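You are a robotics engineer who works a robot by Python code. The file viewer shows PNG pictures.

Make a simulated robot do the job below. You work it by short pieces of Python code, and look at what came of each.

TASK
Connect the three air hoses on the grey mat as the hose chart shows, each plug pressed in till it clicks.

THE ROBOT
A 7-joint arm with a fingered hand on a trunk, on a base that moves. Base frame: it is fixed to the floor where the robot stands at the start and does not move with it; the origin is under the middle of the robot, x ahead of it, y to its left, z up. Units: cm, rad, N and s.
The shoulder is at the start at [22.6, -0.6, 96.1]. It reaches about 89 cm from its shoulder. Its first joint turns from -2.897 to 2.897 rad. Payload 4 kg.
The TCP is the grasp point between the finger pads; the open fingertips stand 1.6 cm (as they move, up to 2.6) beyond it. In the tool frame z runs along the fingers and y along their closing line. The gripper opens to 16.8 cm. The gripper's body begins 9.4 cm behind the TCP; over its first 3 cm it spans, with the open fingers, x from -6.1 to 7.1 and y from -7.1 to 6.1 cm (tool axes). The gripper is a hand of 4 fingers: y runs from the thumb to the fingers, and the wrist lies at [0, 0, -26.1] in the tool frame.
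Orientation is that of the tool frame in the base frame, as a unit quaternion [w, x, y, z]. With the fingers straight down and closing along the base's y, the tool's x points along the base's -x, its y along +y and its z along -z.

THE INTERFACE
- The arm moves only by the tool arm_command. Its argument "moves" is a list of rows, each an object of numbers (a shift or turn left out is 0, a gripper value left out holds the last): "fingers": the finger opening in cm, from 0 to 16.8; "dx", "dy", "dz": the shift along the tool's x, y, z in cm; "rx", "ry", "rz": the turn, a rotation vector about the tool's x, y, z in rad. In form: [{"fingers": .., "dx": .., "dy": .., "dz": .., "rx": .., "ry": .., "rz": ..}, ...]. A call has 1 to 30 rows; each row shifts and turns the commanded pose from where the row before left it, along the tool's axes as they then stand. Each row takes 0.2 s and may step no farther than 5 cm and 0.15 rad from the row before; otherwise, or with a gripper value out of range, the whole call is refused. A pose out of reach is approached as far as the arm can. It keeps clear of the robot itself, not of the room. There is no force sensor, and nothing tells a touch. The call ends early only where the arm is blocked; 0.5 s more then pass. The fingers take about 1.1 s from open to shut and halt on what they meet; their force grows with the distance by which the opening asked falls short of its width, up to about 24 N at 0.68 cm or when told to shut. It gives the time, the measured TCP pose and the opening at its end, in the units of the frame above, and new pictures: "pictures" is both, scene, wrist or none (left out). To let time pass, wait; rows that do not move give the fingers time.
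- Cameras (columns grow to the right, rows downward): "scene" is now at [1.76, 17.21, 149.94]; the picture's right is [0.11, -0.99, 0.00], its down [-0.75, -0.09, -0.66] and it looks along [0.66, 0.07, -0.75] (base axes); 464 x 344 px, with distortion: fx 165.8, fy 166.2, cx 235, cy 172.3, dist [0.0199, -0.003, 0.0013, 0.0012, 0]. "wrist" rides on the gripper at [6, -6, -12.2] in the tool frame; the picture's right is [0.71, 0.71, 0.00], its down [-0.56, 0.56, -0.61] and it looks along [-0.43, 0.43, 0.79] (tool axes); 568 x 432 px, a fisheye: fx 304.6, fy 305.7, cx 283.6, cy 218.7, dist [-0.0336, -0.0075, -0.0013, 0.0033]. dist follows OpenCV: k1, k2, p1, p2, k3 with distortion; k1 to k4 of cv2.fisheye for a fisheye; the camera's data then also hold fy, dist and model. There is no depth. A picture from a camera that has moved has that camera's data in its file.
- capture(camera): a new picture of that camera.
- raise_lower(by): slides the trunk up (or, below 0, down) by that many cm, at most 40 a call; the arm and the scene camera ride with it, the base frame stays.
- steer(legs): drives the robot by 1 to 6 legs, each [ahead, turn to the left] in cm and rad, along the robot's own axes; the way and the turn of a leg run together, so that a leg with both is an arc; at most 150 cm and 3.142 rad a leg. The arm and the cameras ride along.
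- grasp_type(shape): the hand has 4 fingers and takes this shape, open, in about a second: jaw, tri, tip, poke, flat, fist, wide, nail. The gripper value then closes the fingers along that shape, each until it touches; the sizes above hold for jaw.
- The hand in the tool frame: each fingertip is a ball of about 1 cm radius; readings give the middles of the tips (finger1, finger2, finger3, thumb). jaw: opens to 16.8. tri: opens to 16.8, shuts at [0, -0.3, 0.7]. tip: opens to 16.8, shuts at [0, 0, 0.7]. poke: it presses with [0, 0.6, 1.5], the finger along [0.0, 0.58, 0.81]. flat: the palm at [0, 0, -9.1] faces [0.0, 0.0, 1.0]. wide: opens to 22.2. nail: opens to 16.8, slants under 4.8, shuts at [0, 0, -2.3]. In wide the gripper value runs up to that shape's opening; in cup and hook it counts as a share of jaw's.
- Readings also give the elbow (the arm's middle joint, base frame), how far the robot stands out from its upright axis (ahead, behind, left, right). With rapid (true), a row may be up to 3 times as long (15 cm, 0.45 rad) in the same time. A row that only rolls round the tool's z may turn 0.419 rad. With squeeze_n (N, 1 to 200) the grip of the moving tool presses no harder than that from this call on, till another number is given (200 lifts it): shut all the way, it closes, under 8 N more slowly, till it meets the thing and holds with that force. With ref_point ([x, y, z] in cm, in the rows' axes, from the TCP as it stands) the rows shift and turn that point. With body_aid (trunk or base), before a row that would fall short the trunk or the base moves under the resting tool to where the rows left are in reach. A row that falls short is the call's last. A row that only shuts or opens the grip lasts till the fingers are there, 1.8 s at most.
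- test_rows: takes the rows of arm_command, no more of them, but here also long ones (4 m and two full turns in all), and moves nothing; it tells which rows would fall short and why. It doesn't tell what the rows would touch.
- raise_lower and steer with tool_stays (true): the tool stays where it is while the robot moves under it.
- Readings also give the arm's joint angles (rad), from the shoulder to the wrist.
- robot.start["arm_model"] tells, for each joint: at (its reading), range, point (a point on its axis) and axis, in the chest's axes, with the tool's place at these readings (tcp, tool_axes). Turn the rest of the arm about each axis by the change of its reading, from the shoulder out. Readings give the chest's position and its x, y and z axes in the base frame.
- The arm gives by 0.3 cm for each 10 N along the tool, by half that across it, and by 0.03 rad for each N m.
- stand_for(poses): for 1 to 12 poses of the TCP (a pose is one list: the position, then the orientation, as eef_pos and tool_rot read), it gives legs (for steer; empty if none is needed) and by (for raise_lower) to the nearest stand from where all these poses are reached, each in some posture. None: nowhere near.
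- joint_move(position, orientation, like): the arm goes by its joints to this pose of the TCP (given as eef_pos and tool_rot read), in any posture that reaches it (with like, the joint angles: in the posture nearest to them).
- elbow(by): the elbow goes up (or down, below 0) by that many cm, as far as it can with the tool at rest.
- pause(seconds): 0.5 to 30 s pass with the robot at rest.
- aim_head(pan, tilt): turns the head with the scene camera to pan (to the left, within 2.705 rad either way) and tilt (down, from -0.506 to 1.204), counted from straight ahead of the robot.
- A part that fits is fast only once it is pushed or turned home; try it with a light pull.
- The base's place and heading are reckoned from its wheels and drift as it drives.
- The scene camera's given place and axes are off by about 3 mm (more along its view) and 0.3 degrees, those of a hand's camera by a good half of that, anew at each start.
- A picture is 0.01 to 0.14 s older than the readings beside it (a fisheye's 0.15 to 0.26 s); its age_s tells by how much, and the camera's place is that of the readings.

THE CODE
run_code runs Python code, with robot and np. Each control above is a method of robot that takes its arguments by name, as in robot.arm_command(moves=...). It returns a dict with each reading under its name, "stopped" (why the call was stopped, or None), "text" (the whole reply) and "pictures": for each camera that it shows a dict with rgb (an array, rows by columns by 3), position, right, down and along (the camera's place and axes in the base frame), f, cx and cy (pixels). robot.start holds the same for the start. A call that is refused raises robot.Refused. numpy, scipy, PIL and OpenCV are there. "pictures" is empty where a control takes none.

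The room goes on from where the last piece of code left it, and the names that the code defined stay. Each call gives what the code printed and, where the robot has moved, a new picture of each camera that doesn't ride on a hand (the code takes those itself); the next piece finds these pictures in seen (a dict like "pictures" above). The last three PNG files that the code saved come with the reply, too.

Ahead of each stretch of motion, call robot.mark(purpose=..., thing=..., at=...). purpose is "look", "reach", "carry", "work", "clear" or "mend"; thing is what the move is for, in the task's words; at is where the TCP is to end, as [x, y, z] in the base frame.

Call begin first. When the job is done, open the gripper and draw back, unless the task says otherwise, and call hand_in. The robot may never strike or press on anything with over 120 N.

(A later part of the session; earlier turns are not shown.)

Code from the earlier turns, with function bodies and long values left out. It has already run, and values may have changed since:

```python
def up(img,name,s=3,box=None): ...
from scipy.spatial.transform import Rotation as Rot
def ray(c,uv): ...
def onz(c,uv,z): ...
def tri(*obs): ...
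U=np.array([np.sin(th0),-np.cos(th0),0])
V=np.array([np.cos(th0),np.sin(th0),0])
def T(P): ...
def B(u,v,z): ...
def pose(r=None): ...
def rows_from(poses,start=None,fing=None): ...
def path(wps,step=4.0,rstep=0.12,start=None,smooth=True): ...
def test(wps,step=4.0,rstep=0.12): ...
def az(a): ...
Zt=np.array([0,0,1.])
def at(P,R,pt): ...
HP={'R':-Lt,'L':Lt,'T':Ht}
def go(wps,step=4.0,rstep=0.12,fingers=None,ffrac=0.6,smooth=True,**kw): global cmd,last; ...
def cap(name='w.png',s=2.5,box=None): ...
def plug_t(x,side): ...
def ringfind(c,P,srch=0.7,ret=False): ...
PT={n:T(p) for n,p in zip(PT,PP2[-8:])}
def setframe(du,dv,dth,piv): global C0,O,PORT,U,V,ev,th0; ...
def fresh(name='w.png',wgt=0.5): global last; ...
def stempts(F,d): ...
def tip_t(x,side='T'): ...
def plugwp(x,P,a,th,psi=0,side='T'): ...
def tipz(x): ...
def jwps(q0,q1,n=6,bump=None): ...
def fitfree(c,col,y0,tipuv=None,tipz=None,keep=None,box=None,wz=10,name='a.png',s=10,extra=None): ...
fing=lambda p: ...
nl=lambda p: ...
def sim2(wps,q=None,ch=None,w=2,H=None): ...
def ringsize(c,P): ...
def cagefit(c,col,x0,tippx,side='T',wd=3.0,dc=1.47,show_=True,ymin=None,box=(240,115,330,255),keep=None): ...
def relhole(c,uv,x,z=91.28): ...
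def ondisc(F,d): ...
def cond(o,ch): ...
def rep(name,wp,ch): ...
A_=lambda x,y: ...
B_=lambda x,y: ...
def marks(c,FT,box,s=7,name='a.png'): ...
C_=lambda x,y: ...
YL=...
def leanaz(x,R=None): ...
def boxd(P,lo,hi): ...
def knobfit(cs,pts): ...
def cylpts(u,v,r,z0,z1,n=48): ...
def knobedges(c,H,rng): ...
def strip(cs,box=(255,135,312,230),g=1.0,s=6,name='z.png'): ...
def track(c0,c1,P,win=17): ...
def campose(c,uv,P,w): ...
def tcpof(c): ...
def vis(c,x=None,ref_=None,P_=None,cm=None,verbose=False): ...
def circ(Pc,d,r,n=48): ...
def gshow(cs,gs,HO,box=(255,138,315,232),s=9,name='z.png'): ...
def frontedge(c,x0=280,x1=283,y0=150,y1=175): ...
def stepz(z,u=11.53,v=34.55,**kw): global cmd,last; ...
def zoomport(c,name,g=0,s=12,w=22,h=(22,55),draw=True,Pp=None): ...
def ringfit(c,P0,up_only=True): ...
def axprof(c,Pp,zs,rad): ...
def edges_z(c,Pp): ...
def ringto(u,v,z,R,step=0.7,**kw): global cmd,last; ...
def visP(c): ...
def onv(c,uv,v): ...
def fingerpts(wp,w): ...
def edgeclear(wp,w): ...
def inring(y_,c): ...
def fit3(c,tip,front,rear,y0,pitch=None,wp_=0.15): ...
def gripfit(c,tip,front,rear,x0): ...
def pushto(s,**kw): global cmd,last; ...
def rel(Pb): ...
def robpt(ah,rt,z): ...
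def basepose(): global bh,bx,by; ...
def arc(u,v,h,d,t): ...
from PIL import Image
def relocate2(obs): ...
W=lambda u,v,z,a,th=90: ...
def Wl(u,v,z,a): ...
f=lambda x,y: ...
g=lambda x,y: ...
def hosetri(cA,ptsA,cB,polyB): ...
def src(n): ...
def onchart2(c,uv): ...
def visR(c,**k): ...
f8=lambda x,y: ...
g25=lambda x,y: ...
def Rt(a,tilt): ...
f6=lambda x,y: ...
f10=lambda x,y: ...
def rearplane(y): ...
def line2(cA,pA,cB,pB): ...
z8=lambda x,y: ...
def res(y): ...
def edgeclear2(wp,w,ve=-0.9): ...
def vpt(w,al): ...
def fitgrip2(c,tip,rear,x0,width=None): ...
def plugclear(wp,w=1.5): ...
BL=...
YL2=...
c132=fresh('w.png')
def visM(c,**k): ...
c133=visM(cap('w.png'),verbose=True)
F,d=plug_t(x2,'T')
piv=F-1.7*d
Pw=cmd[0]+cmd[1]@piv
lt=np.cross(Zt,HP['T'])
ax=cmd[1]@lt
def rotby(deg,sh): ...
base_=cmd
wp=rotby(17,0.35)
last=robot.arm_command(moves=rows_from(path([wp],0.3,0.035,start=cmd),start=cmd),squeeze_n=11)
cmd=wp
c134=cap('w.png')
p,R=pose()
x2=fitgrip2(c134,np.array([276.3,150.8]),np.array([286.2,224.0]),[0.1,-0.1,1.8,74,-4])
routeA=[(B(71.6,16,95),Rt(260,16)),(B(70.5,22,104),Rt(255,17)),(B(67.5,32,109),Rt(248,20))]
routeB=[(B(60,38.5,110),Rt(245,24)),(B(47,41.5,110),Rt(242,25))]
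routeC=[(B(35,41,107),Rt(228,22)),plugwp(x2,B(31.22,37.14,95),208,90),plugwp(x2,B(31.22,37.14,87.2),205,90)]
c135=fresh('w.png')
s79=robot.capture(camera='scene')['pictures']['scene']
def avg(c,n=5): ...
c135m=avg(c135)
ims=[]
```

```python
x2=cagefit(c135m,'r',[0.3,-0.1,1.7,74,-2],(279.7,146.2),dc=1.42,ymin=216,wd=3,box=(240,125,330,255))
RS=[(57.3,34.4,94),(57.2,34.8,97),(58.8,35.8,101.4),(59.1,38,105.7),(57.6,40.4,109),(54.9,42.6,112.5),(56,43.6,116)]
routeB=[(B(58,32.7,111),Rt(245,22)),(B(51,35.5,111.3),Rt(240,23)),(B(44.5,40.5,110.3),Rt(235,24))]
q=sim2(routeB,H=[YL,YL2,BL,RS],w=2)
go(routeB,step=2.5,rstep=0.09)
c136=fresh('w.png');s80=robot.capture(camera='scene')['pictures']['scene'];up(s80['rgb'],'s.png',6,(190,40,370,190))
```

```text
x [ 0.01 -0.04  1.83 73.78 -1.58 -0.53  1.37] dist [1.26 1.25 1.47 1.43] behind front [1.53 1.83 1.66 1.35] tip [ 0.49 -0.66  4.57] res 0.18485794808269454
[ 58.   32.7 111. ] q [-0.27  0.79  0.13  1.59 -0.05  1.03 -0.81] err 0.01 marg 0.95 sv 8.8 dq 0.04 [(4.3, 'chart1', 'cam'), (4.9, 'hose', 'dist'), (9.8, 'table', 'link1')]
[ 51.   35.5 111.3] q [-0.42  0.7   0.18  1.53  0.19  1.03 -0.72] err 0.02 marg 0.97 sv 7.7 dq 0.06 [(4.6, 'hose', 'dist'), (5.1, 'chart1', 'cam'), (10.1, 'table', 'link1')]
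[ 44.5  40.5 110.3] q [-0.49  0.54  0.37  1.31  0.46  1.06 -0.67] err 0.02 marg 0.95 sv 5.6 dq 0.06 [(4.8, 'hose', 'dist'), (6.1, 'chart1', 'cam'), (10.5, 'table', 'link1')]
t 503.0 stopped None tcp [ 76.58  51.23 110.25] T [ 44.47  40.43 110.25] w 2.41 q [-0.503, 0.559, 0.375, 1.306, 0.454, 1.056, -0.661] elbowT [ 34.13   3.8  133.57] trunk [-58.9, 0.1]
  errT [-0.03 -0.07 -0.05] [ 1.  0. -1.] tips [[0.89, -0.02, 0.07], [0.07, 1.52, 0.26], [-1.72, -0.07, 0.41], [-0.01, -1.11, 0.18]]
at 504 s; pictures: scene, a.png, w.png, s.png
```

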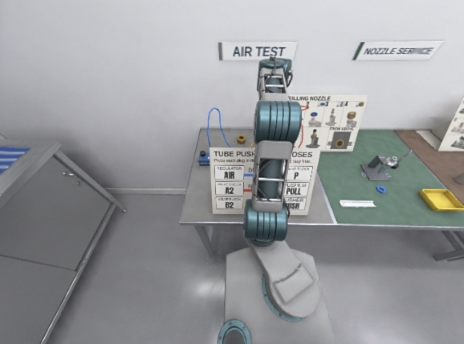

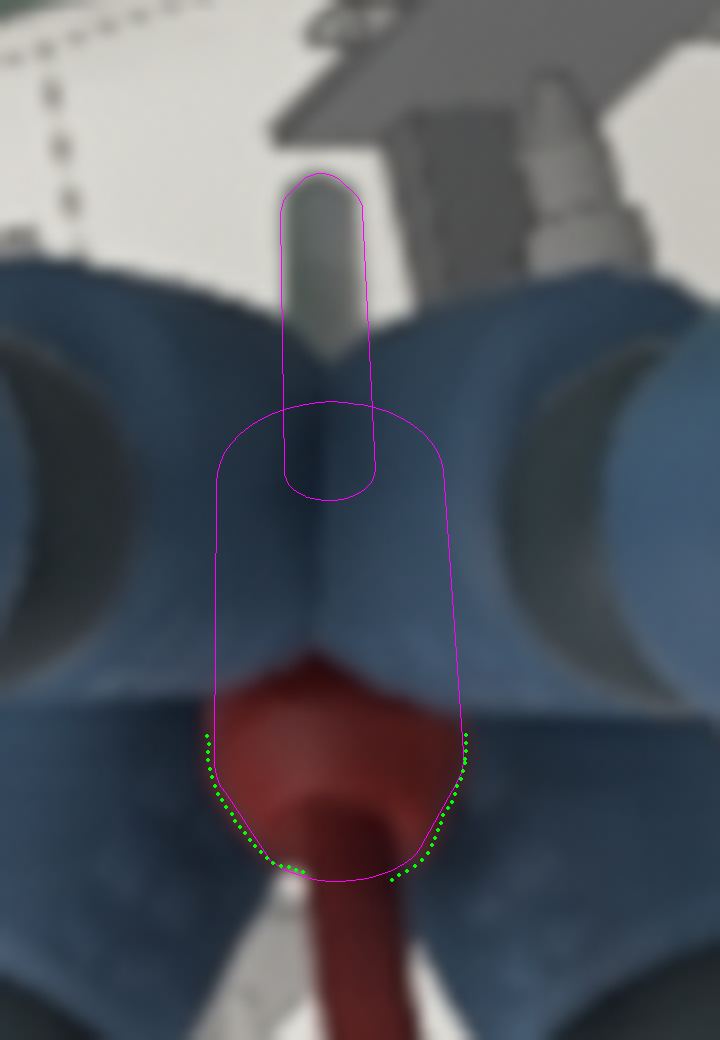

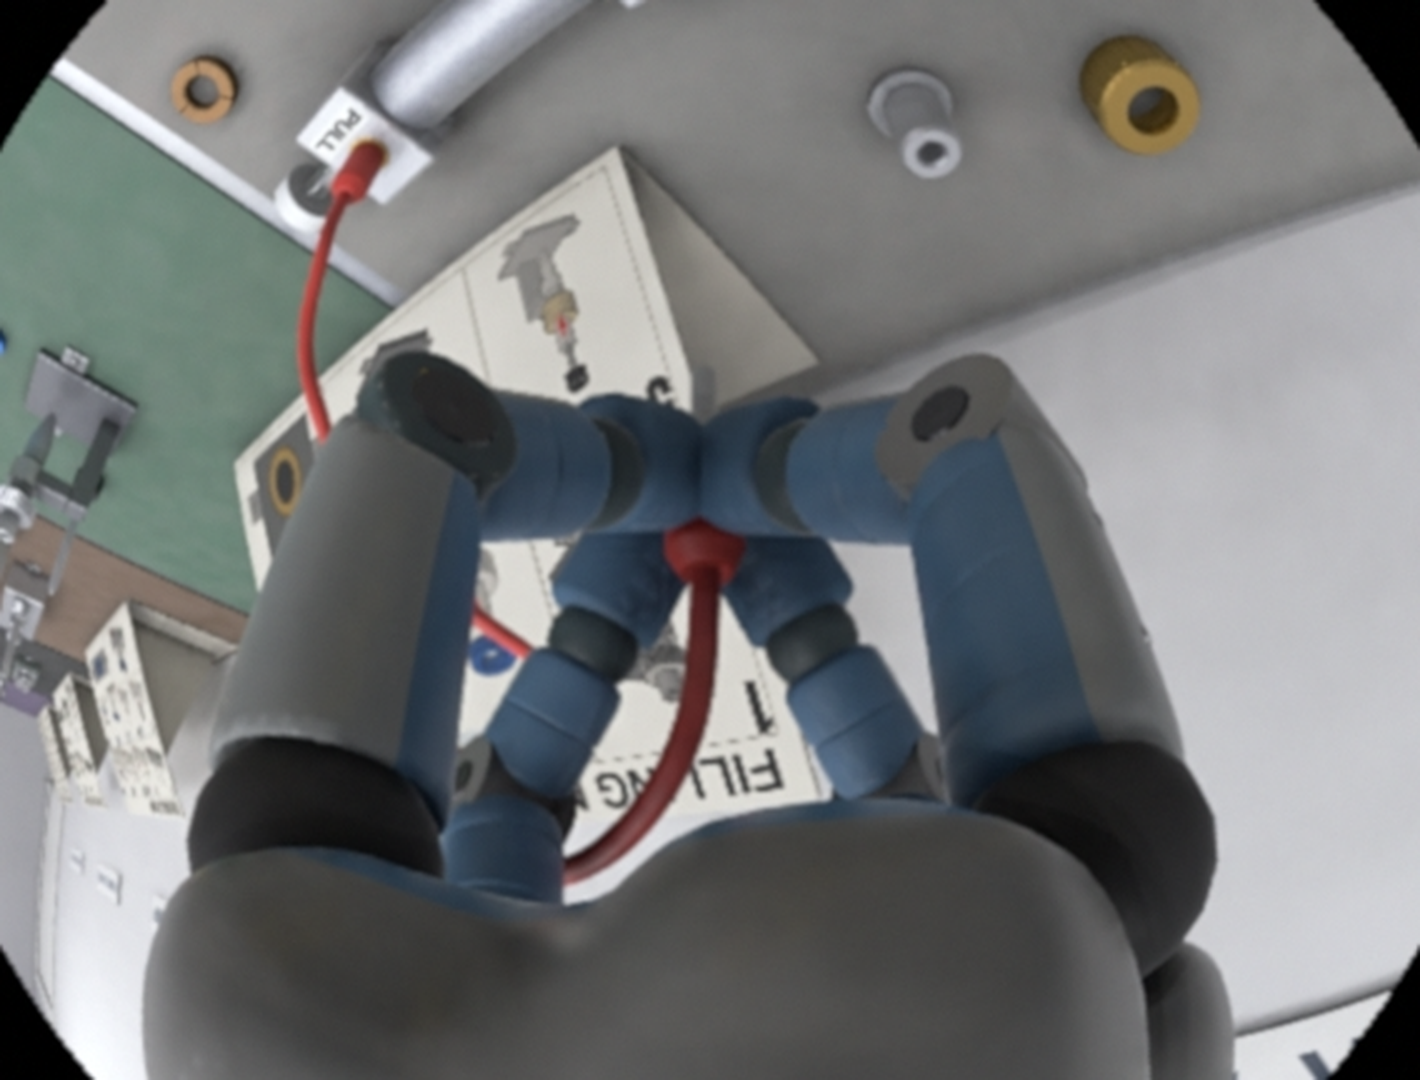

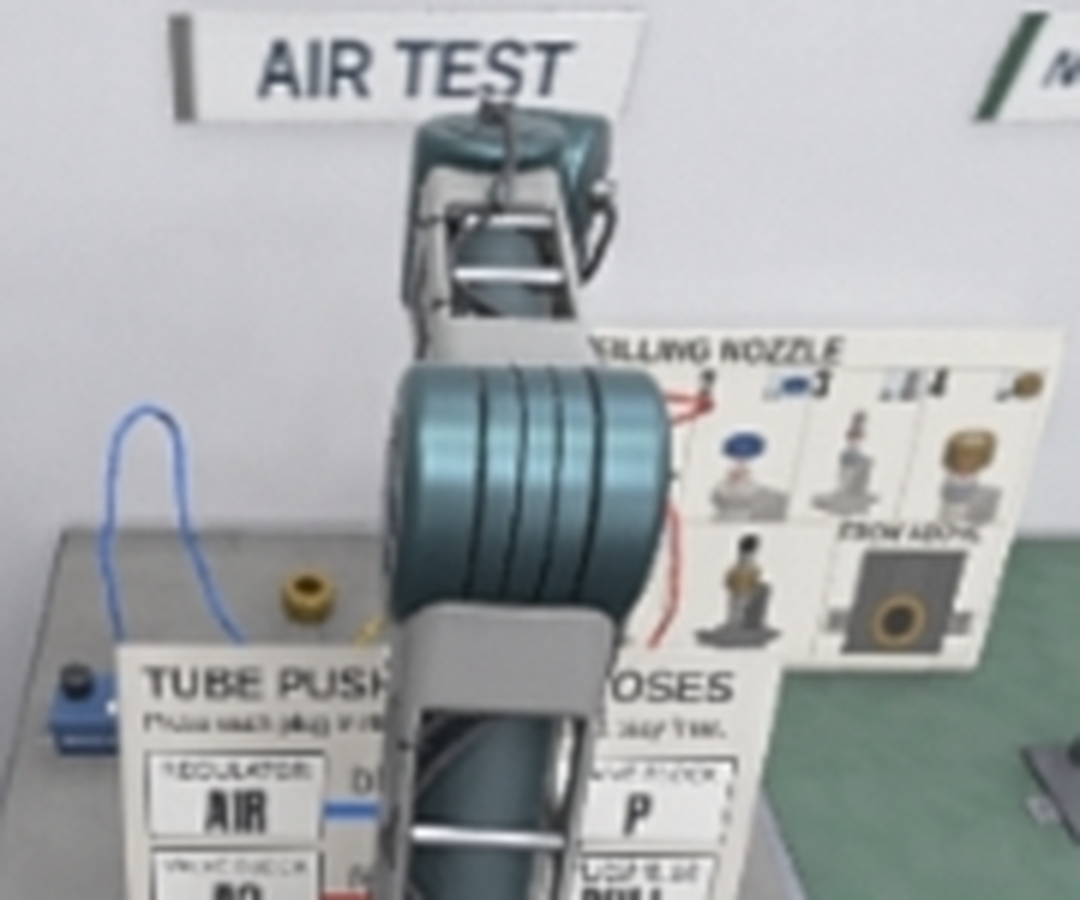

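```python
aa=213
routeC=[(B(35.5,40.5,107),Rt(225,21)),plugwp(x2,B(31.5,38.0,98.0),aa+2,90),plugwp(x2,B(31.22,37.14,95.0),aa,90)]
q=sim2(routeC+[plugwp(x2,B(31.22,37.14,88.4),aa,90)],H=[YL,YL2,BL],w=2);print(plugclear(plugwp(x2,B(31.22,37.14,88.43),aa,90)))
test(routeC)
go(routeC,step=2.0,rstep=0.07)
c137=avg(fresh('w.png'),3);s81=robot.capture(camera='scene')['pictures']['scene'];up(s81['rgb'],'s.png',6,(190,40,370,190))
```

```text
[ 35.5  40.5 107. ] q [-0.59  0.4   0.54  1.15  0.75  1.12 -0.54] err 0.01 marg 0.71 sv 3.5 dq 0.06 [(2.3, 'hose', 'prox'), (8.6, 'chart1', 'cam'), (10.9, 'table', 'link1')]
[ 31.1  37.7 102.6] q [-0.71  0.49  0.59  1.21  0.68  1.14 -0.15] err 0.01 marg 0.71 sv 3.6 dq 0.08 [(2.2, 'hose', 'dist'), (8.6, 'chart1', 'cam'), (10.0, 'valve', 'dist')]
[30.8 36.9 99.6] q [-0.78  0.59  0.59  1.31  0.57  1.06 -0.01] err 0.00 marg 0.85 sv 5.2 dq 0.07 [(1.2, 'hose', 'prox'), (7.0, 'valve', 'dist'), (8.3, 'chart1', 'cam')]
[30.8 36.9 93. ] q [-0.83  0.67  0.68  1.41  0.42  0.9   0.12] err 0.01 marg 0.92 sv 6.3 dq 0.04 [(0.4, 'hose', 'prox'), (0.4, 'valve', 'dist'), (4.2, 'chart1', 'J5')]
{'P': '2.7 prox', 'B2': '0.4 dist', 'PUSH': '7.3 prox', 'AIR': '9.4 cam', 'blue': '2.3 prox', 'yel': '0.5 prox'}
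7 every row is in reach
fingertips at the last pose, as now bent (base frame): [[67.7, 63.1, 99.5], [69.3, 62.4, 99.8], [68.0, 60.5, 99.7], [66.7, 62.1, 99.4]]
t 506.5 stopped None tcp [67.65 62.08 99.69] T [30.89 36.8  99.69] w 2.4 q [-0.798, 0.616, 0.592, 1.309, 0.557, 1.059, -0.021] elbowT [ 26.2    5.26 130.37] trunk [-58.9, 0.1]
  errT [ 0.11 -0.1   0.08] [2. 1. 4.] tips [[0.89, -0.02, 0.07], [0.07, 1.52, 0.26], [-1.72, -0.07, 0.41], [0.11, -0.99, 0.1]]
at 507 s; pictures: scene, w.png, s.png
```

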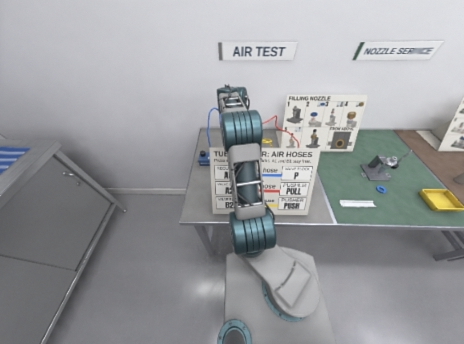

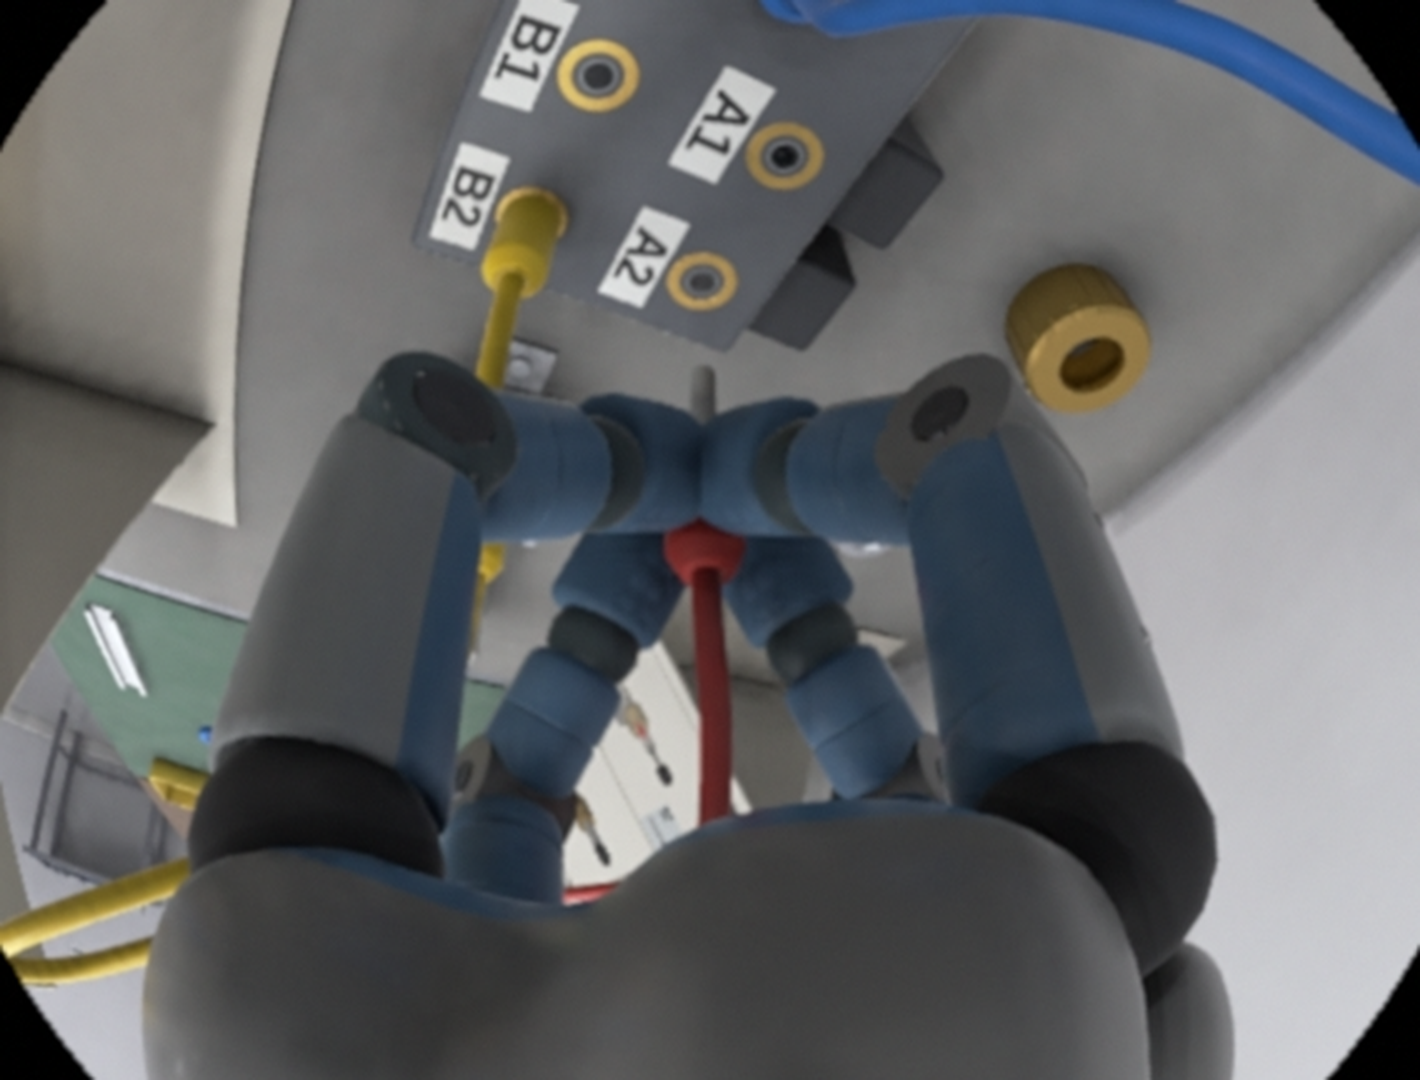

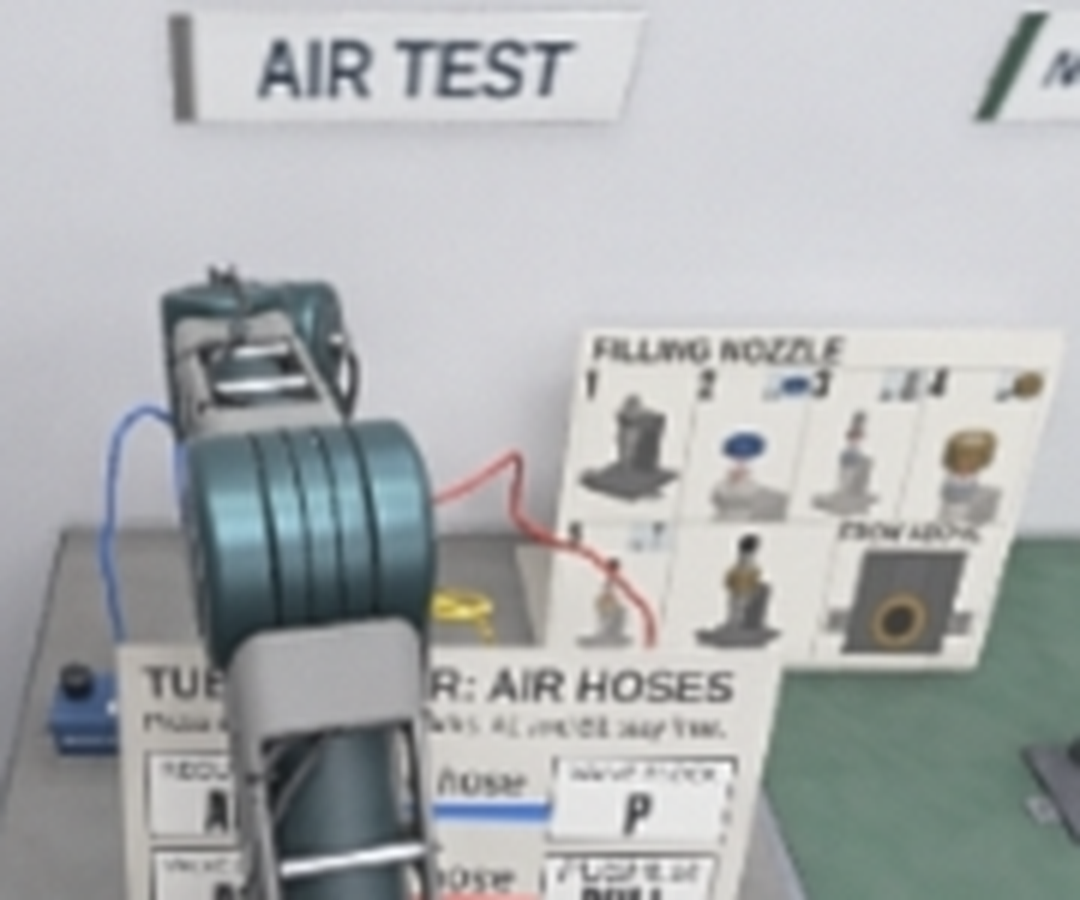

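```python
strip([c135m,c137],box=(250,120,315,245),s=8,name='z.png')
for nm in ('A2','A1','B1'):
    rf=ringfind(c137,B(*PT[nm][:2],91.28),0.8);print(nm,rf)
print('B2',T(ringfit(c137,B(*PT['B2'][:2],91.28))))
for a in (198,203,208,213): print(a,plugclear(plugwp(x2,B(31.22,37.14,88.43),a,90)))
# where the blue hose is, from its width in the picture
for px,wd in (((1000,8),None),((1200,55),50),((1400,150),58)):
    if wd: d=ray(c137,g25(*px));print('blue',T(c137['position']+d*0.6*305/(wd/2.5)))
print(T(c137['position']))
```

```text
A2 (array([280.44, 112.43]), 0.9726571440696716, array([-0.15,  0.04]))
A1 (array([313.54,  62.35]), 0.9801225066184998, array([-0.15,  0.04]))
B1 (array([238.89,  30.13]), 0.9777876734733582, array([-0.16,  0.07]))
B2 [31.12 32.14 91.28]
198 {'P': '3.4 prox', 'B2': '1.4 dist', 'PUSH': '8.1 prox', 'AIR': '8.2 cam', 'blue': '0.2 cam', 'yel': '0.0 prox'}
203 {'P': '3.7 prox', 'B2': '1.1 dist', 'PUSH': '7.8 prox', 'AIR': '8.5 cam', 'blue': '1.1 cam', 'yel': '0.2 prox'}
208 {'P': '3.2 prox', 'B2': '0.7 dist', 'PUSH': '7.6 prox', 'AIR': '8.9 cam', 'blue': '2.1 cam', 'yel': '0.3 prox'}
213 {'P': '2.7 prox', 'B2': '0.4 dist', 'PUSH': '7.3 prox', 'AIR': '9.4 cam', 'blue': '2.3 prox', 'yel': '0.5 prox'}
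blue [ 19.24  36.75 101.7 ]
blue [ 18.52  37.25 104.18]
[ 20.65  31.33 108.94]
at 507 s; pictures: z.png
```

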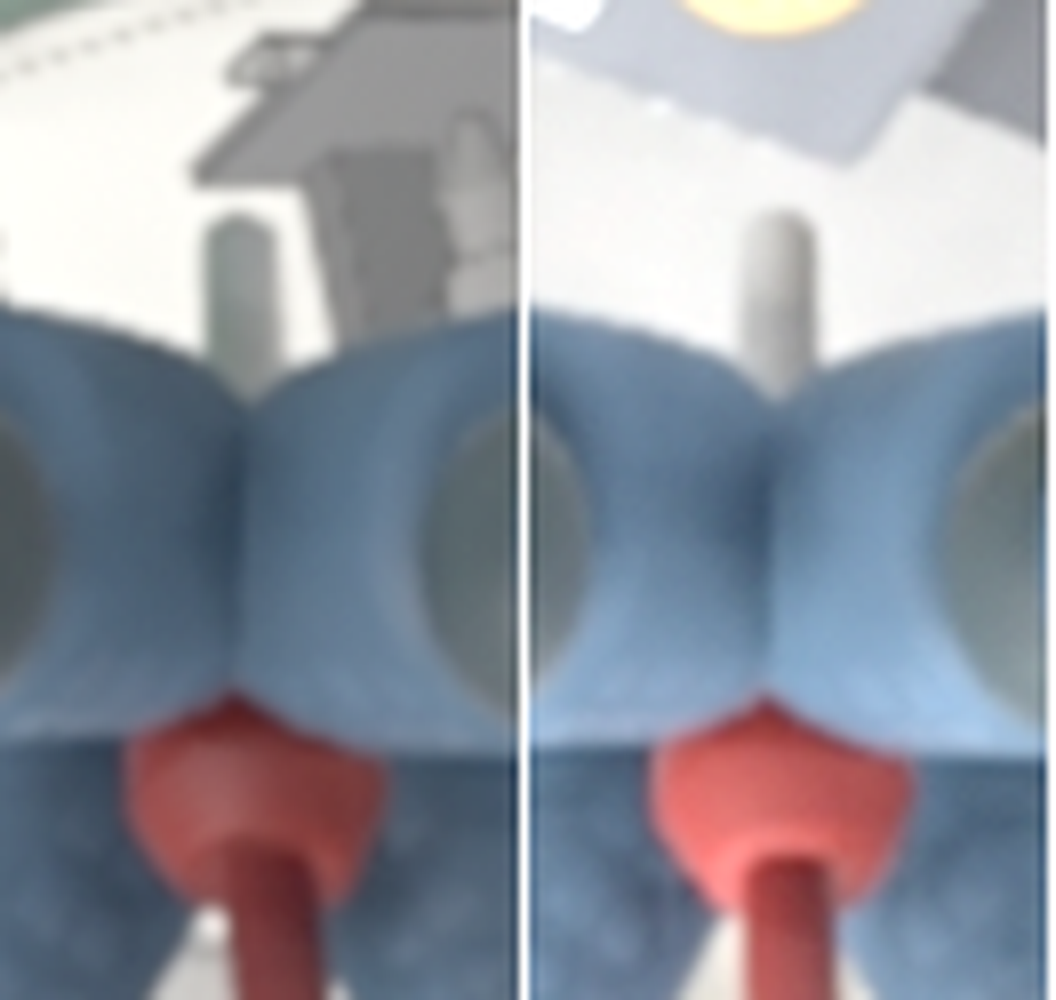

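```python
setframe(-0.15,0.05,0,np.array([31.2,37.1,0]))
x2=cagefit(c137,'r',x2,(281.1,145.6),dc=1.42,ymin=216,wd=3,box=(240,125,330,255))
rf=ringfind(c137,B(31.22,37.14,91.28),0.8);print(relhole(c137,rf[0],x2))
aa=205
wp=plugwp(x2,B(31.22,37.14,91.95),aa,90)
q=sim2([wp,plugwp(x2,B(31.22,37.14,88.4),aa,90)],H=[YL,YL2,BL],w=1.2)
go([plugwp(x2,B(31.22,37.14,93.2),aa+0.5,90),wp],step=1.0,rstep=0.05)
c138=avg(fresh('w.png'),3);strip([c137,c138],box=(245,110,320,245),s=8)
```

```text
x [ 0.01 -0.01  1.84 72.93 -0.4  -0.52  1.36] dist [1.28 1.24 1.45 1.39] behind front [1.51 1.82 1.7  1.43] tip [ 0.58 -0.62  4.56] res 0.1310005787520771
tip [31.32 37.13 95.  ] hole [31.22 37.13 91.28] diff [-0.1  -0.   -3.72]
[-0.1  -0.   -3.72]
[30.7 36.9 96.6] q [-0.8   0.59  0.68  1.28  0.59  1.03  0.05] err 0.00 marg 0.87 sv 6.1 dq 0.05 [(0.7, 'hose', 'prox'), (4.0, 'valve', 'dist'), (6.6, 'chart1', 'J5')]
[30.7 36.9 93. ] q [-0.83  0.64  0.73  1.33  0.51  0.95  0.13] err 0.00 marg 0.92 sv 6.7 dq 0.05 [(0.5, 'hose', 'prox'), (0.5, 'valve', 'dist'), (4.4, 'chart1', 'J5')]
t 508.7 stopped None tcp [67.6  62.38 96.65] T [30.75 36.83 96.65] w 2.33 q [-0.798, 0.59, 0.675, 1.29, 0.592, 1.03, 0.052] elbowT [ 25.28   6.96 128.97] trunk [-58.9, 0.1]
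  errT [ 0.01 -0.1   0.09] [-0. -2.  0.] tips [[0.89, -0.02, 0.07], [0.07, 1.52, 0.26], [-1.72, -0.07, 0.41], [0.11, -0.99, 0.1]]
at 509 s; pictures: scene, a.png, w.png, z.png
```

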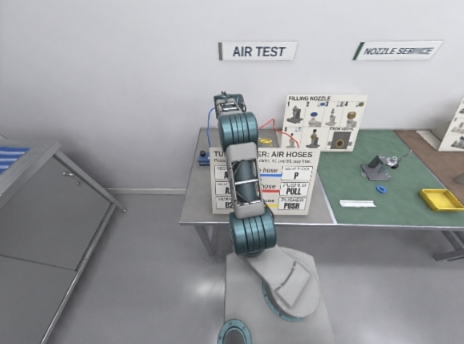

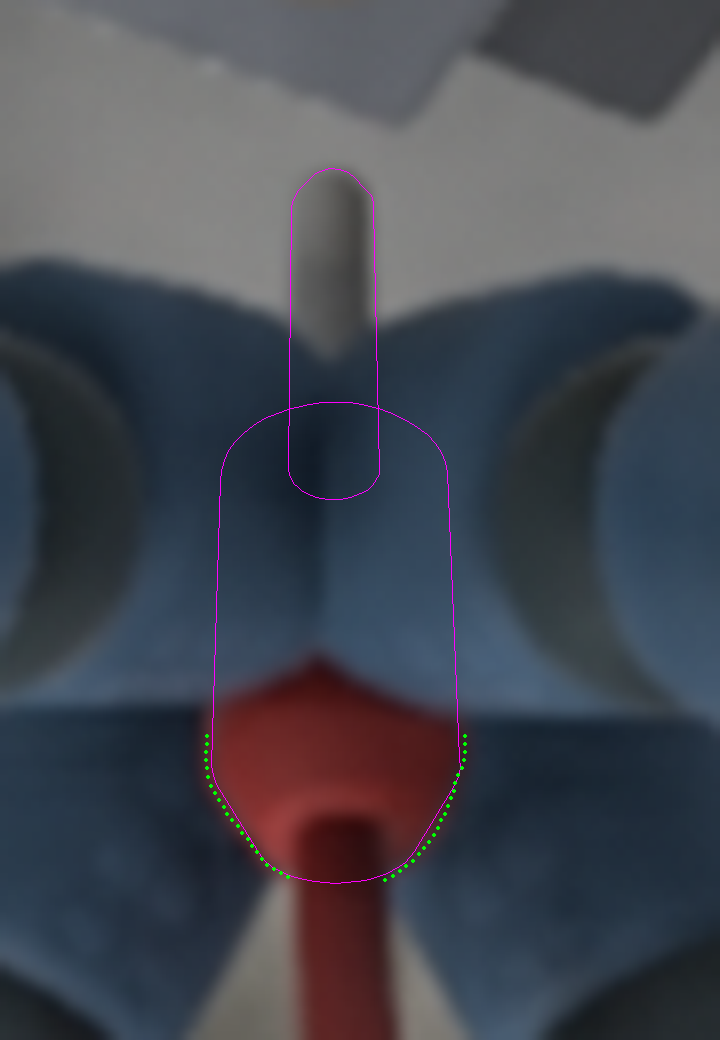

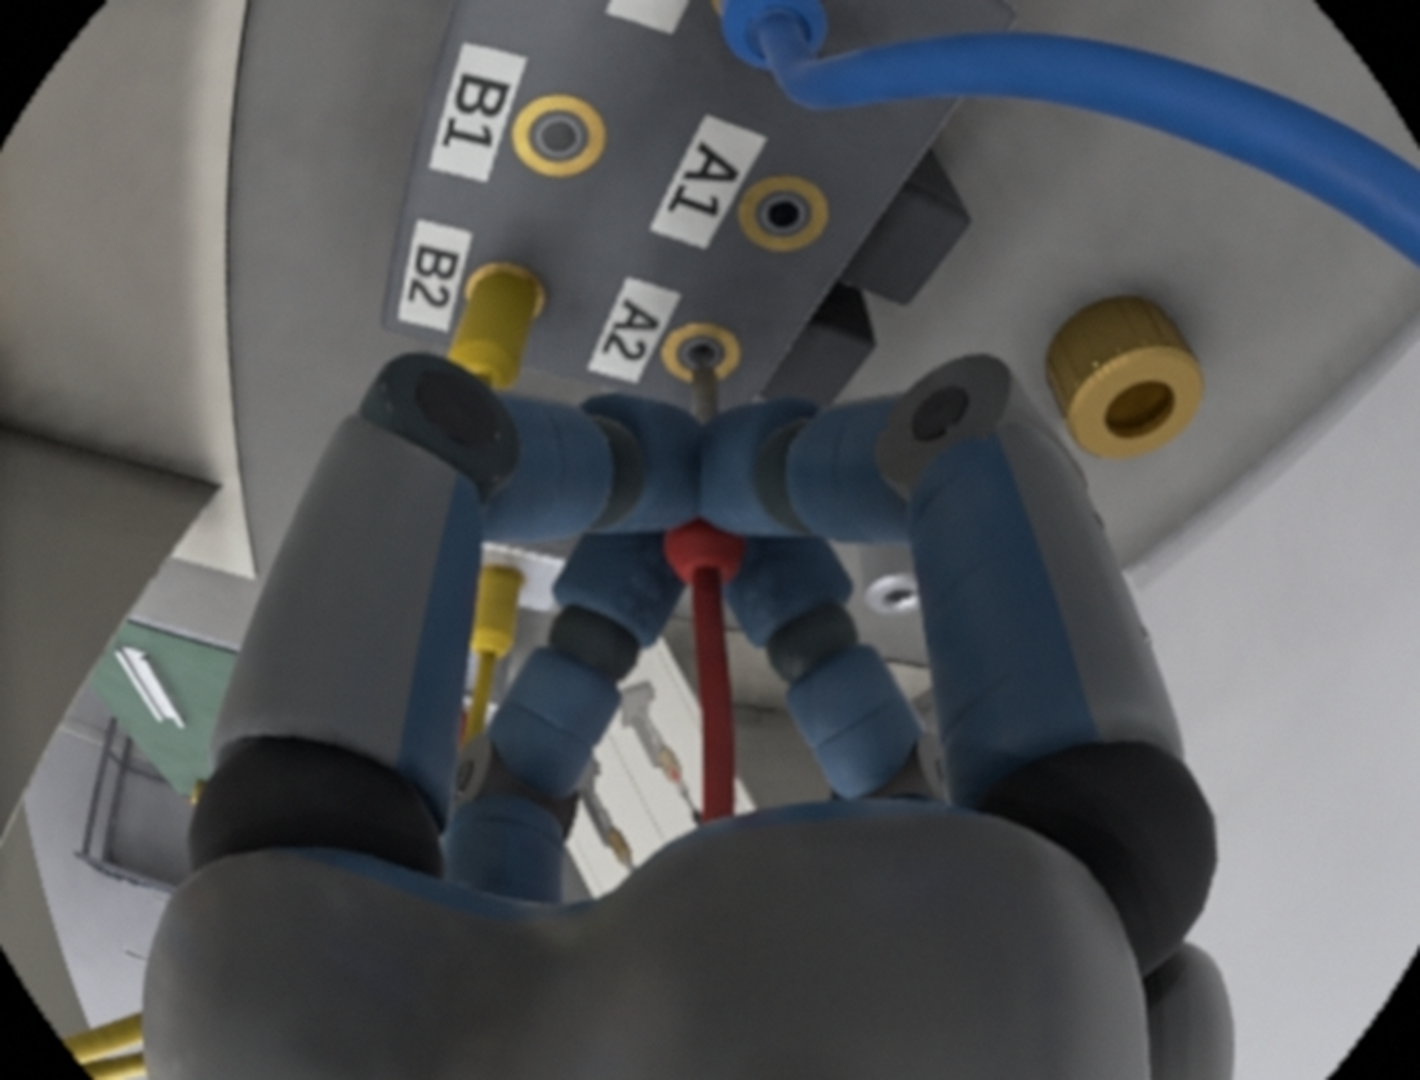

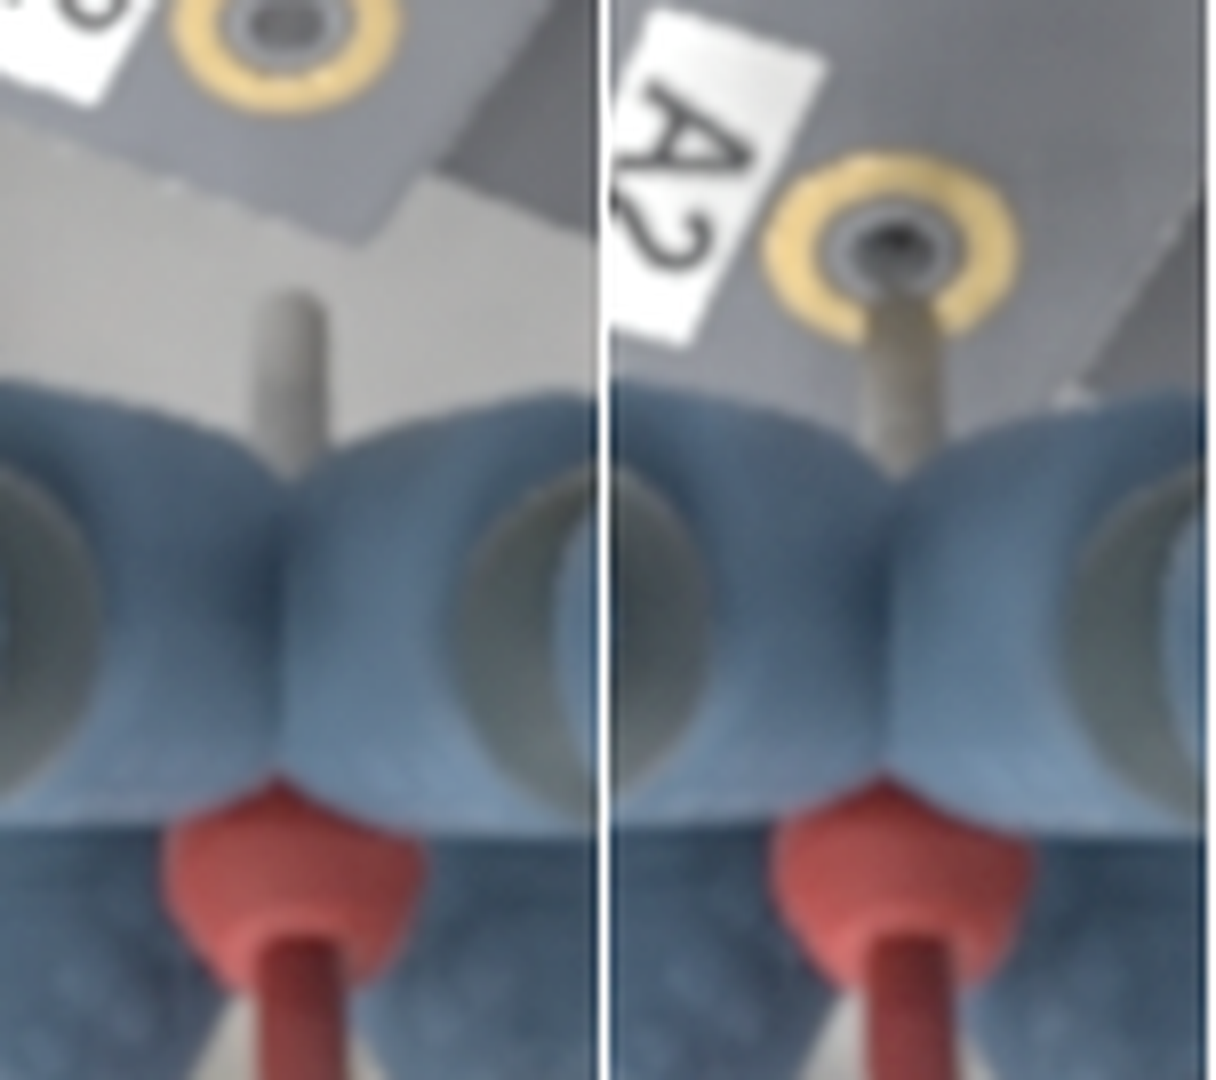

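```python
x2=cagefit(c138,'r',x2,(281.4,145.6),dc=1.42,ymin=216,wd=3,show_=False)
rf=ringfind(c138,B(31.22,37.14,91.28),0.6);print(rf);dd=relhole(c138,rf[0],x2)
for nm in ('A1','B1'): print(nm,ringfind(c138,B(*PT[nm][:2],91.28),0.8))
print(T(cmd[0]+cmd[1]@tip_t(x2)),leanaz(x2))
ims=[]
for nm in ('B2','PUSH'):
    Pp=ringfit(c138,B(*PT[nm][:2],91.28));print(nm,T(Pp),edges_z(c138,Pp))
    ims.append(zoomport(c138,nm,Pp=Pp,s=14,w=24,h=(16,44),draw=False))
Image.fromarray(np.concatenate(ims,1)).save('b.png')
```

```text
x [ 0.01 -0.    1.85 72.99 -0.26 -0.45  1.36] dist [1.28 1.23 1.45 1.4 ] behind front [1.52 1.83 1.72 1.45] tip [ 0.59 -0.61  4.58] res 0.13956271351750693
(array([280.01, 141.17]), 0.9324244260787964, array([ 0.13, -0.1 ]))
tip [31.26 37.09 91.99] hole [31.35 37.04 91.28] diff [ 0.09 -0.05 -0.71]
A1 (array([312.99,  85.37]), 0.9694705605506897, array([ 0.12, -0.09]))
B1 (array([223.14,  54.32]), 0.9733375310897827, array([ 0.12, -0.08]))
[31.22 37.16 91.94] -155.45804098329384
B2 [31.4  32.   91.28] [('front(R)', -0.08), ('front(hue)', 0.48), ('cone', 2.47), ('root', 2.97)]
PUSH [43.76 34.53 91.28] [('front(R)', -0.26), ('front(hue)', 0.21), ('cone', 2.39), ('root', 2.95)]
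at 509 s; pictures: b.png
```

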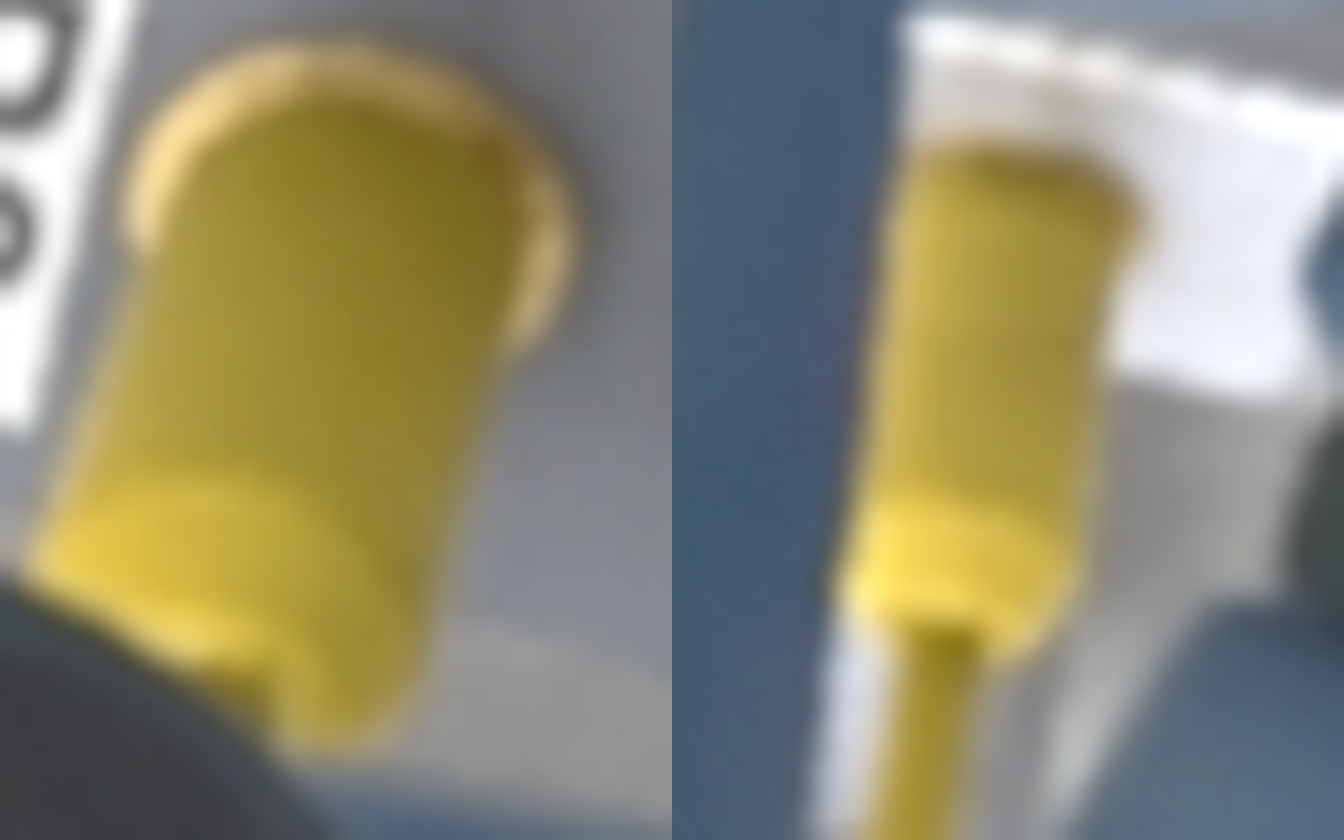

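```python
PfA=[(onz(c138,np.array(p,float),z),r) for p,z,r in [((313,85),91.28,1.1),((223,54),91.28,1.1),((191,45),91.3,1.0),((283,72),91.3,1.0),((174,110),91.3,0.9),((253,131),91.3,0.9),((455,161),89.3,1.5),((86,195),86.9,0.9),((386,87),90.3,0.7),((99,229),86.7,1.0),((359,237),91.2,1.0),((60,274),87,4.0)]]
def visA(c,**k): return vis(c,x2,c138,PfA,**k)
ta=np.array([31.31,37.11])
robot.mark(purpose='work',thing='press the red plug into valve A2',at=[float(v) for v in plugwp(x2,B(*ta,88.4),aa,90)[0]])
ps_=path([plugwp(x2,B(*ta,91.5),aa,90),plugwp(x2,B(*ta,90.4),aa,90)],0.45,0.05,start=cmd)
last=robot.arm_command(moves=rows_from(ps_,start=cmd),squeeze_n=24);cmd=plugwp(x2,B(*ta,90.4),aa,90)
print(tipz(x2),last['stopped'],last['fingertips'],last['gripper_width'])
c139=visA(cap('w.png'),verbose=True);strip([c138,c139],box=(245,120,320,245),s=8)
```

```text
[31.17 37.07 90.55] None [[0.89, -0.02, 0.07], [0.07, 1.52, 0.26], [-1.72, -0.07, 0.41], [0.11, -0.99, 0.1]] 2.36
[0.09 0.05 0.03 0.03 0.08 0.02 0.09 0.06 0.08 0.07 0.29 0.  ] [0.04 0.04 0.01 0.02 0.02 0.07 0.   0.   0.01 0.01 0.03 0.01]
11 res 0.04 tip [31.25 37.09 90.58] cmd [31.31 37.11 90.4 ] diff [-0.06 -0.02  0.18] rot [ 0. -1.  0.]
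at 510 s; pictures: scene, w.png, z.png
```

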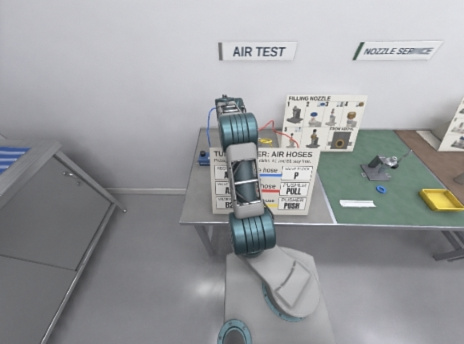

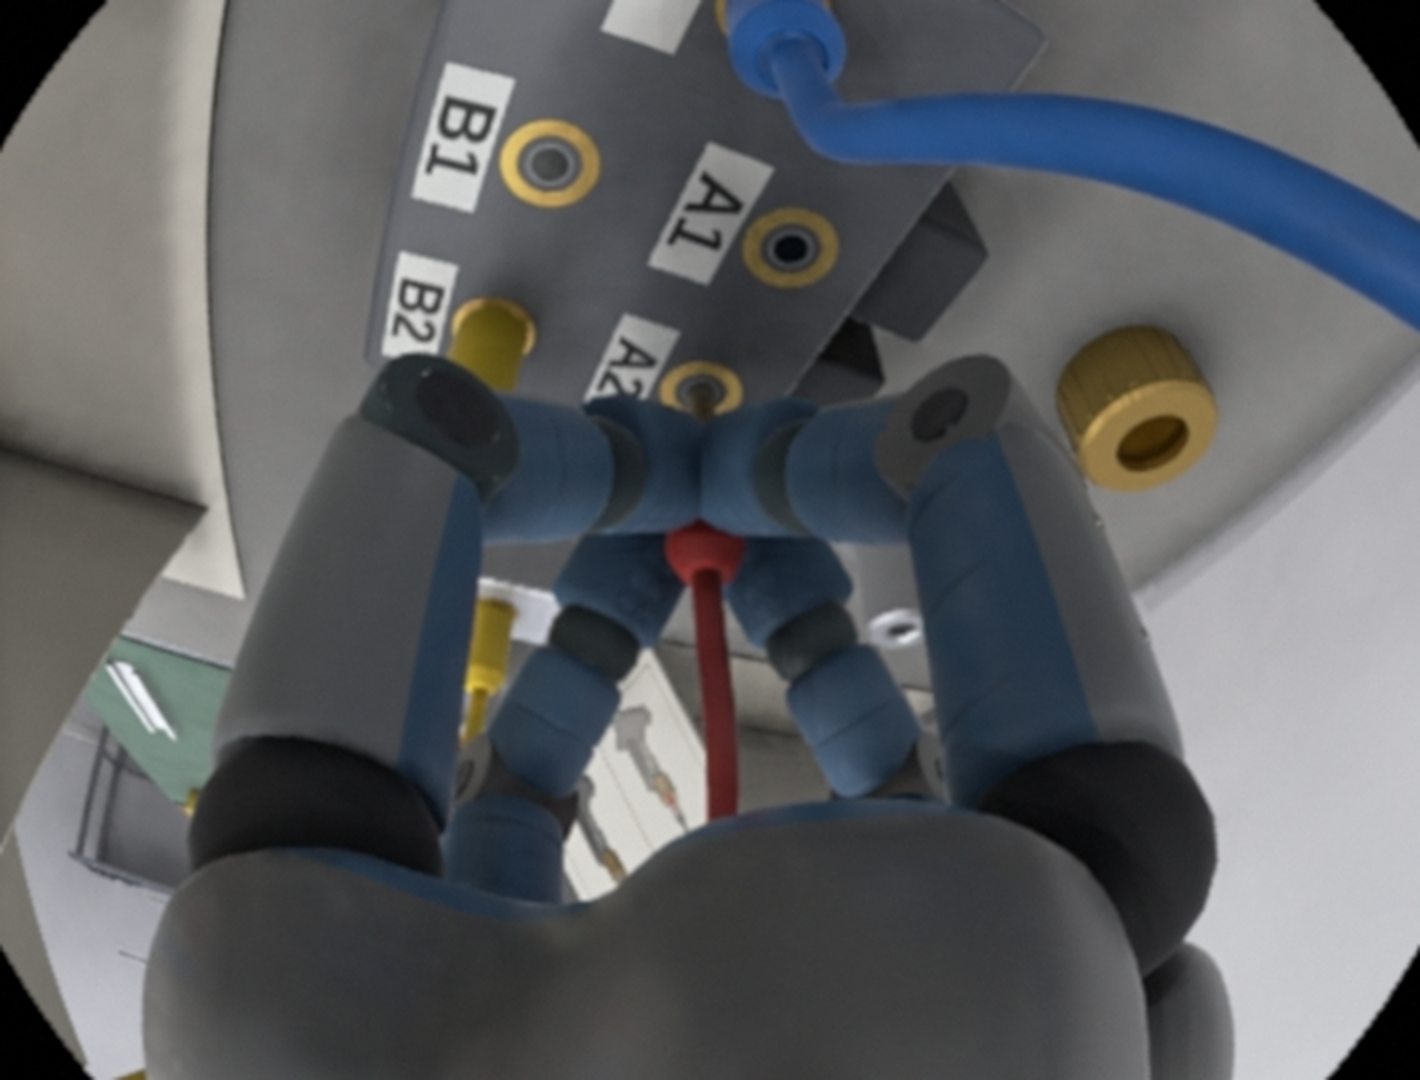

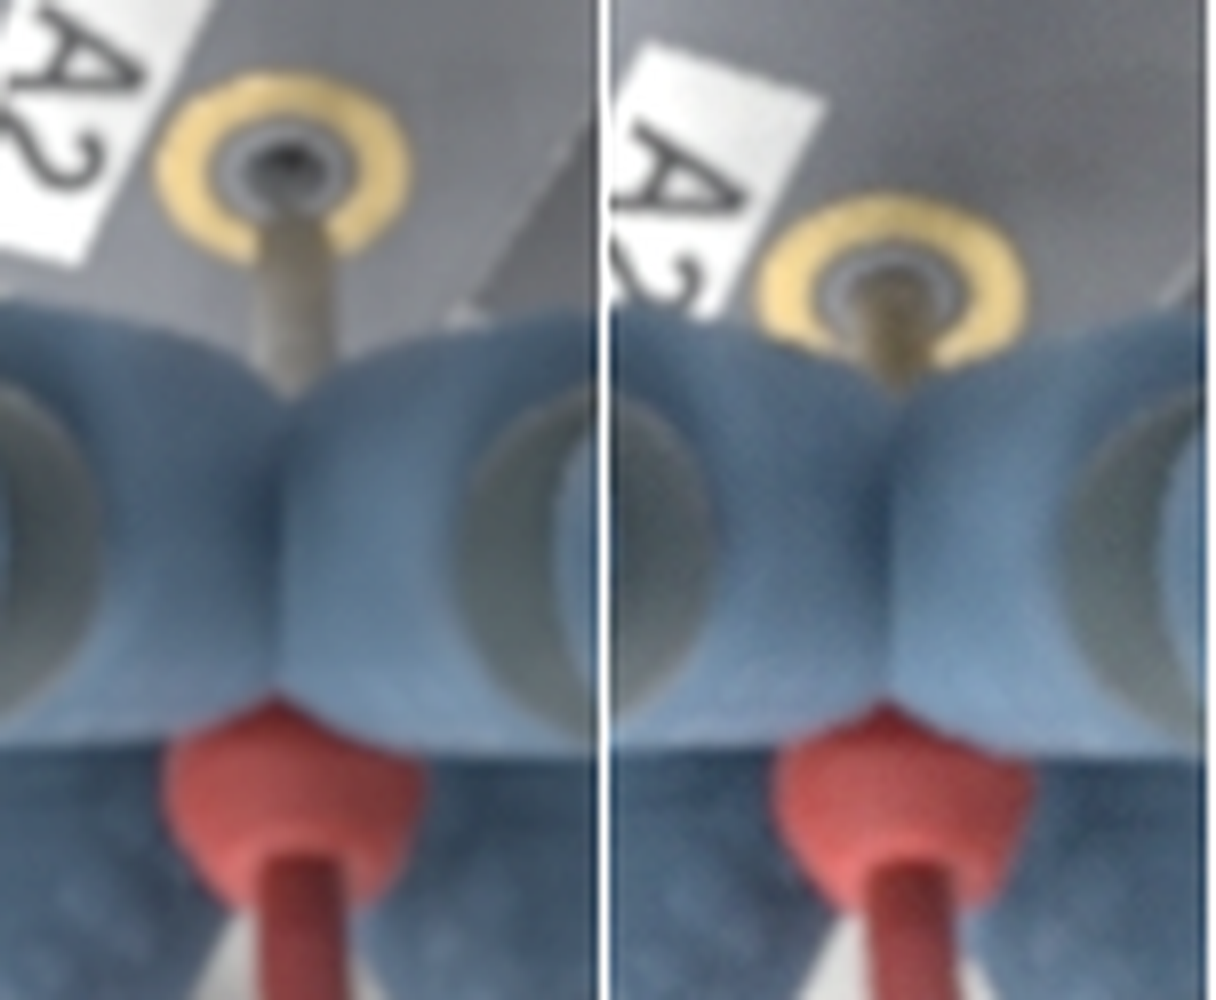

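```python
e_=az(aa+180);e_=np.array([e_@U,e_@V])
wps=[plugwp(x2,B(*(ta+0.06*e_),88.5),aa,90),plugwp(x2,B(*(ta+0.16*e_),87.2),aa,90)]
last=robot.arm_command(moves=rows_from(path(wps,0.55,0.05,start=cmd),start=cmd),squeeze_n=24);cmd=wps[-1]
print(tipz(x2),last['stopped'],last['fingertips'],last['gripper_width'])
c140=visA(cap('w.png'),verbose=True);strip([c139,c140],box=(245,120,320,245),s=8)
```

```text
[31.33 37.06 88.5 ] None [[0.89, -0.02, 0.07], [0.07, 1.52, 0.26], [-1.72, -0.07, 0.41], [0.02, -1.05, 0.0]] 2.38
[0.18 0.1  0.1  0.13 0.   0.   0.05 0.19 0.   0.16 0.   0.  ] [0.15 0.14 0.03 0.11 1.25 1.5  0.01 0.   0.53 0.01 0.49 0.01]
7 res 0.05 tip [31.26 37.06 88.48] cmd [31.46 37.18 87.2 ] diff [-0.19 -0.11  1.28] rot [  5. -10.  -1.]
at 512 s; pictures: scene, w.png, z.png
```

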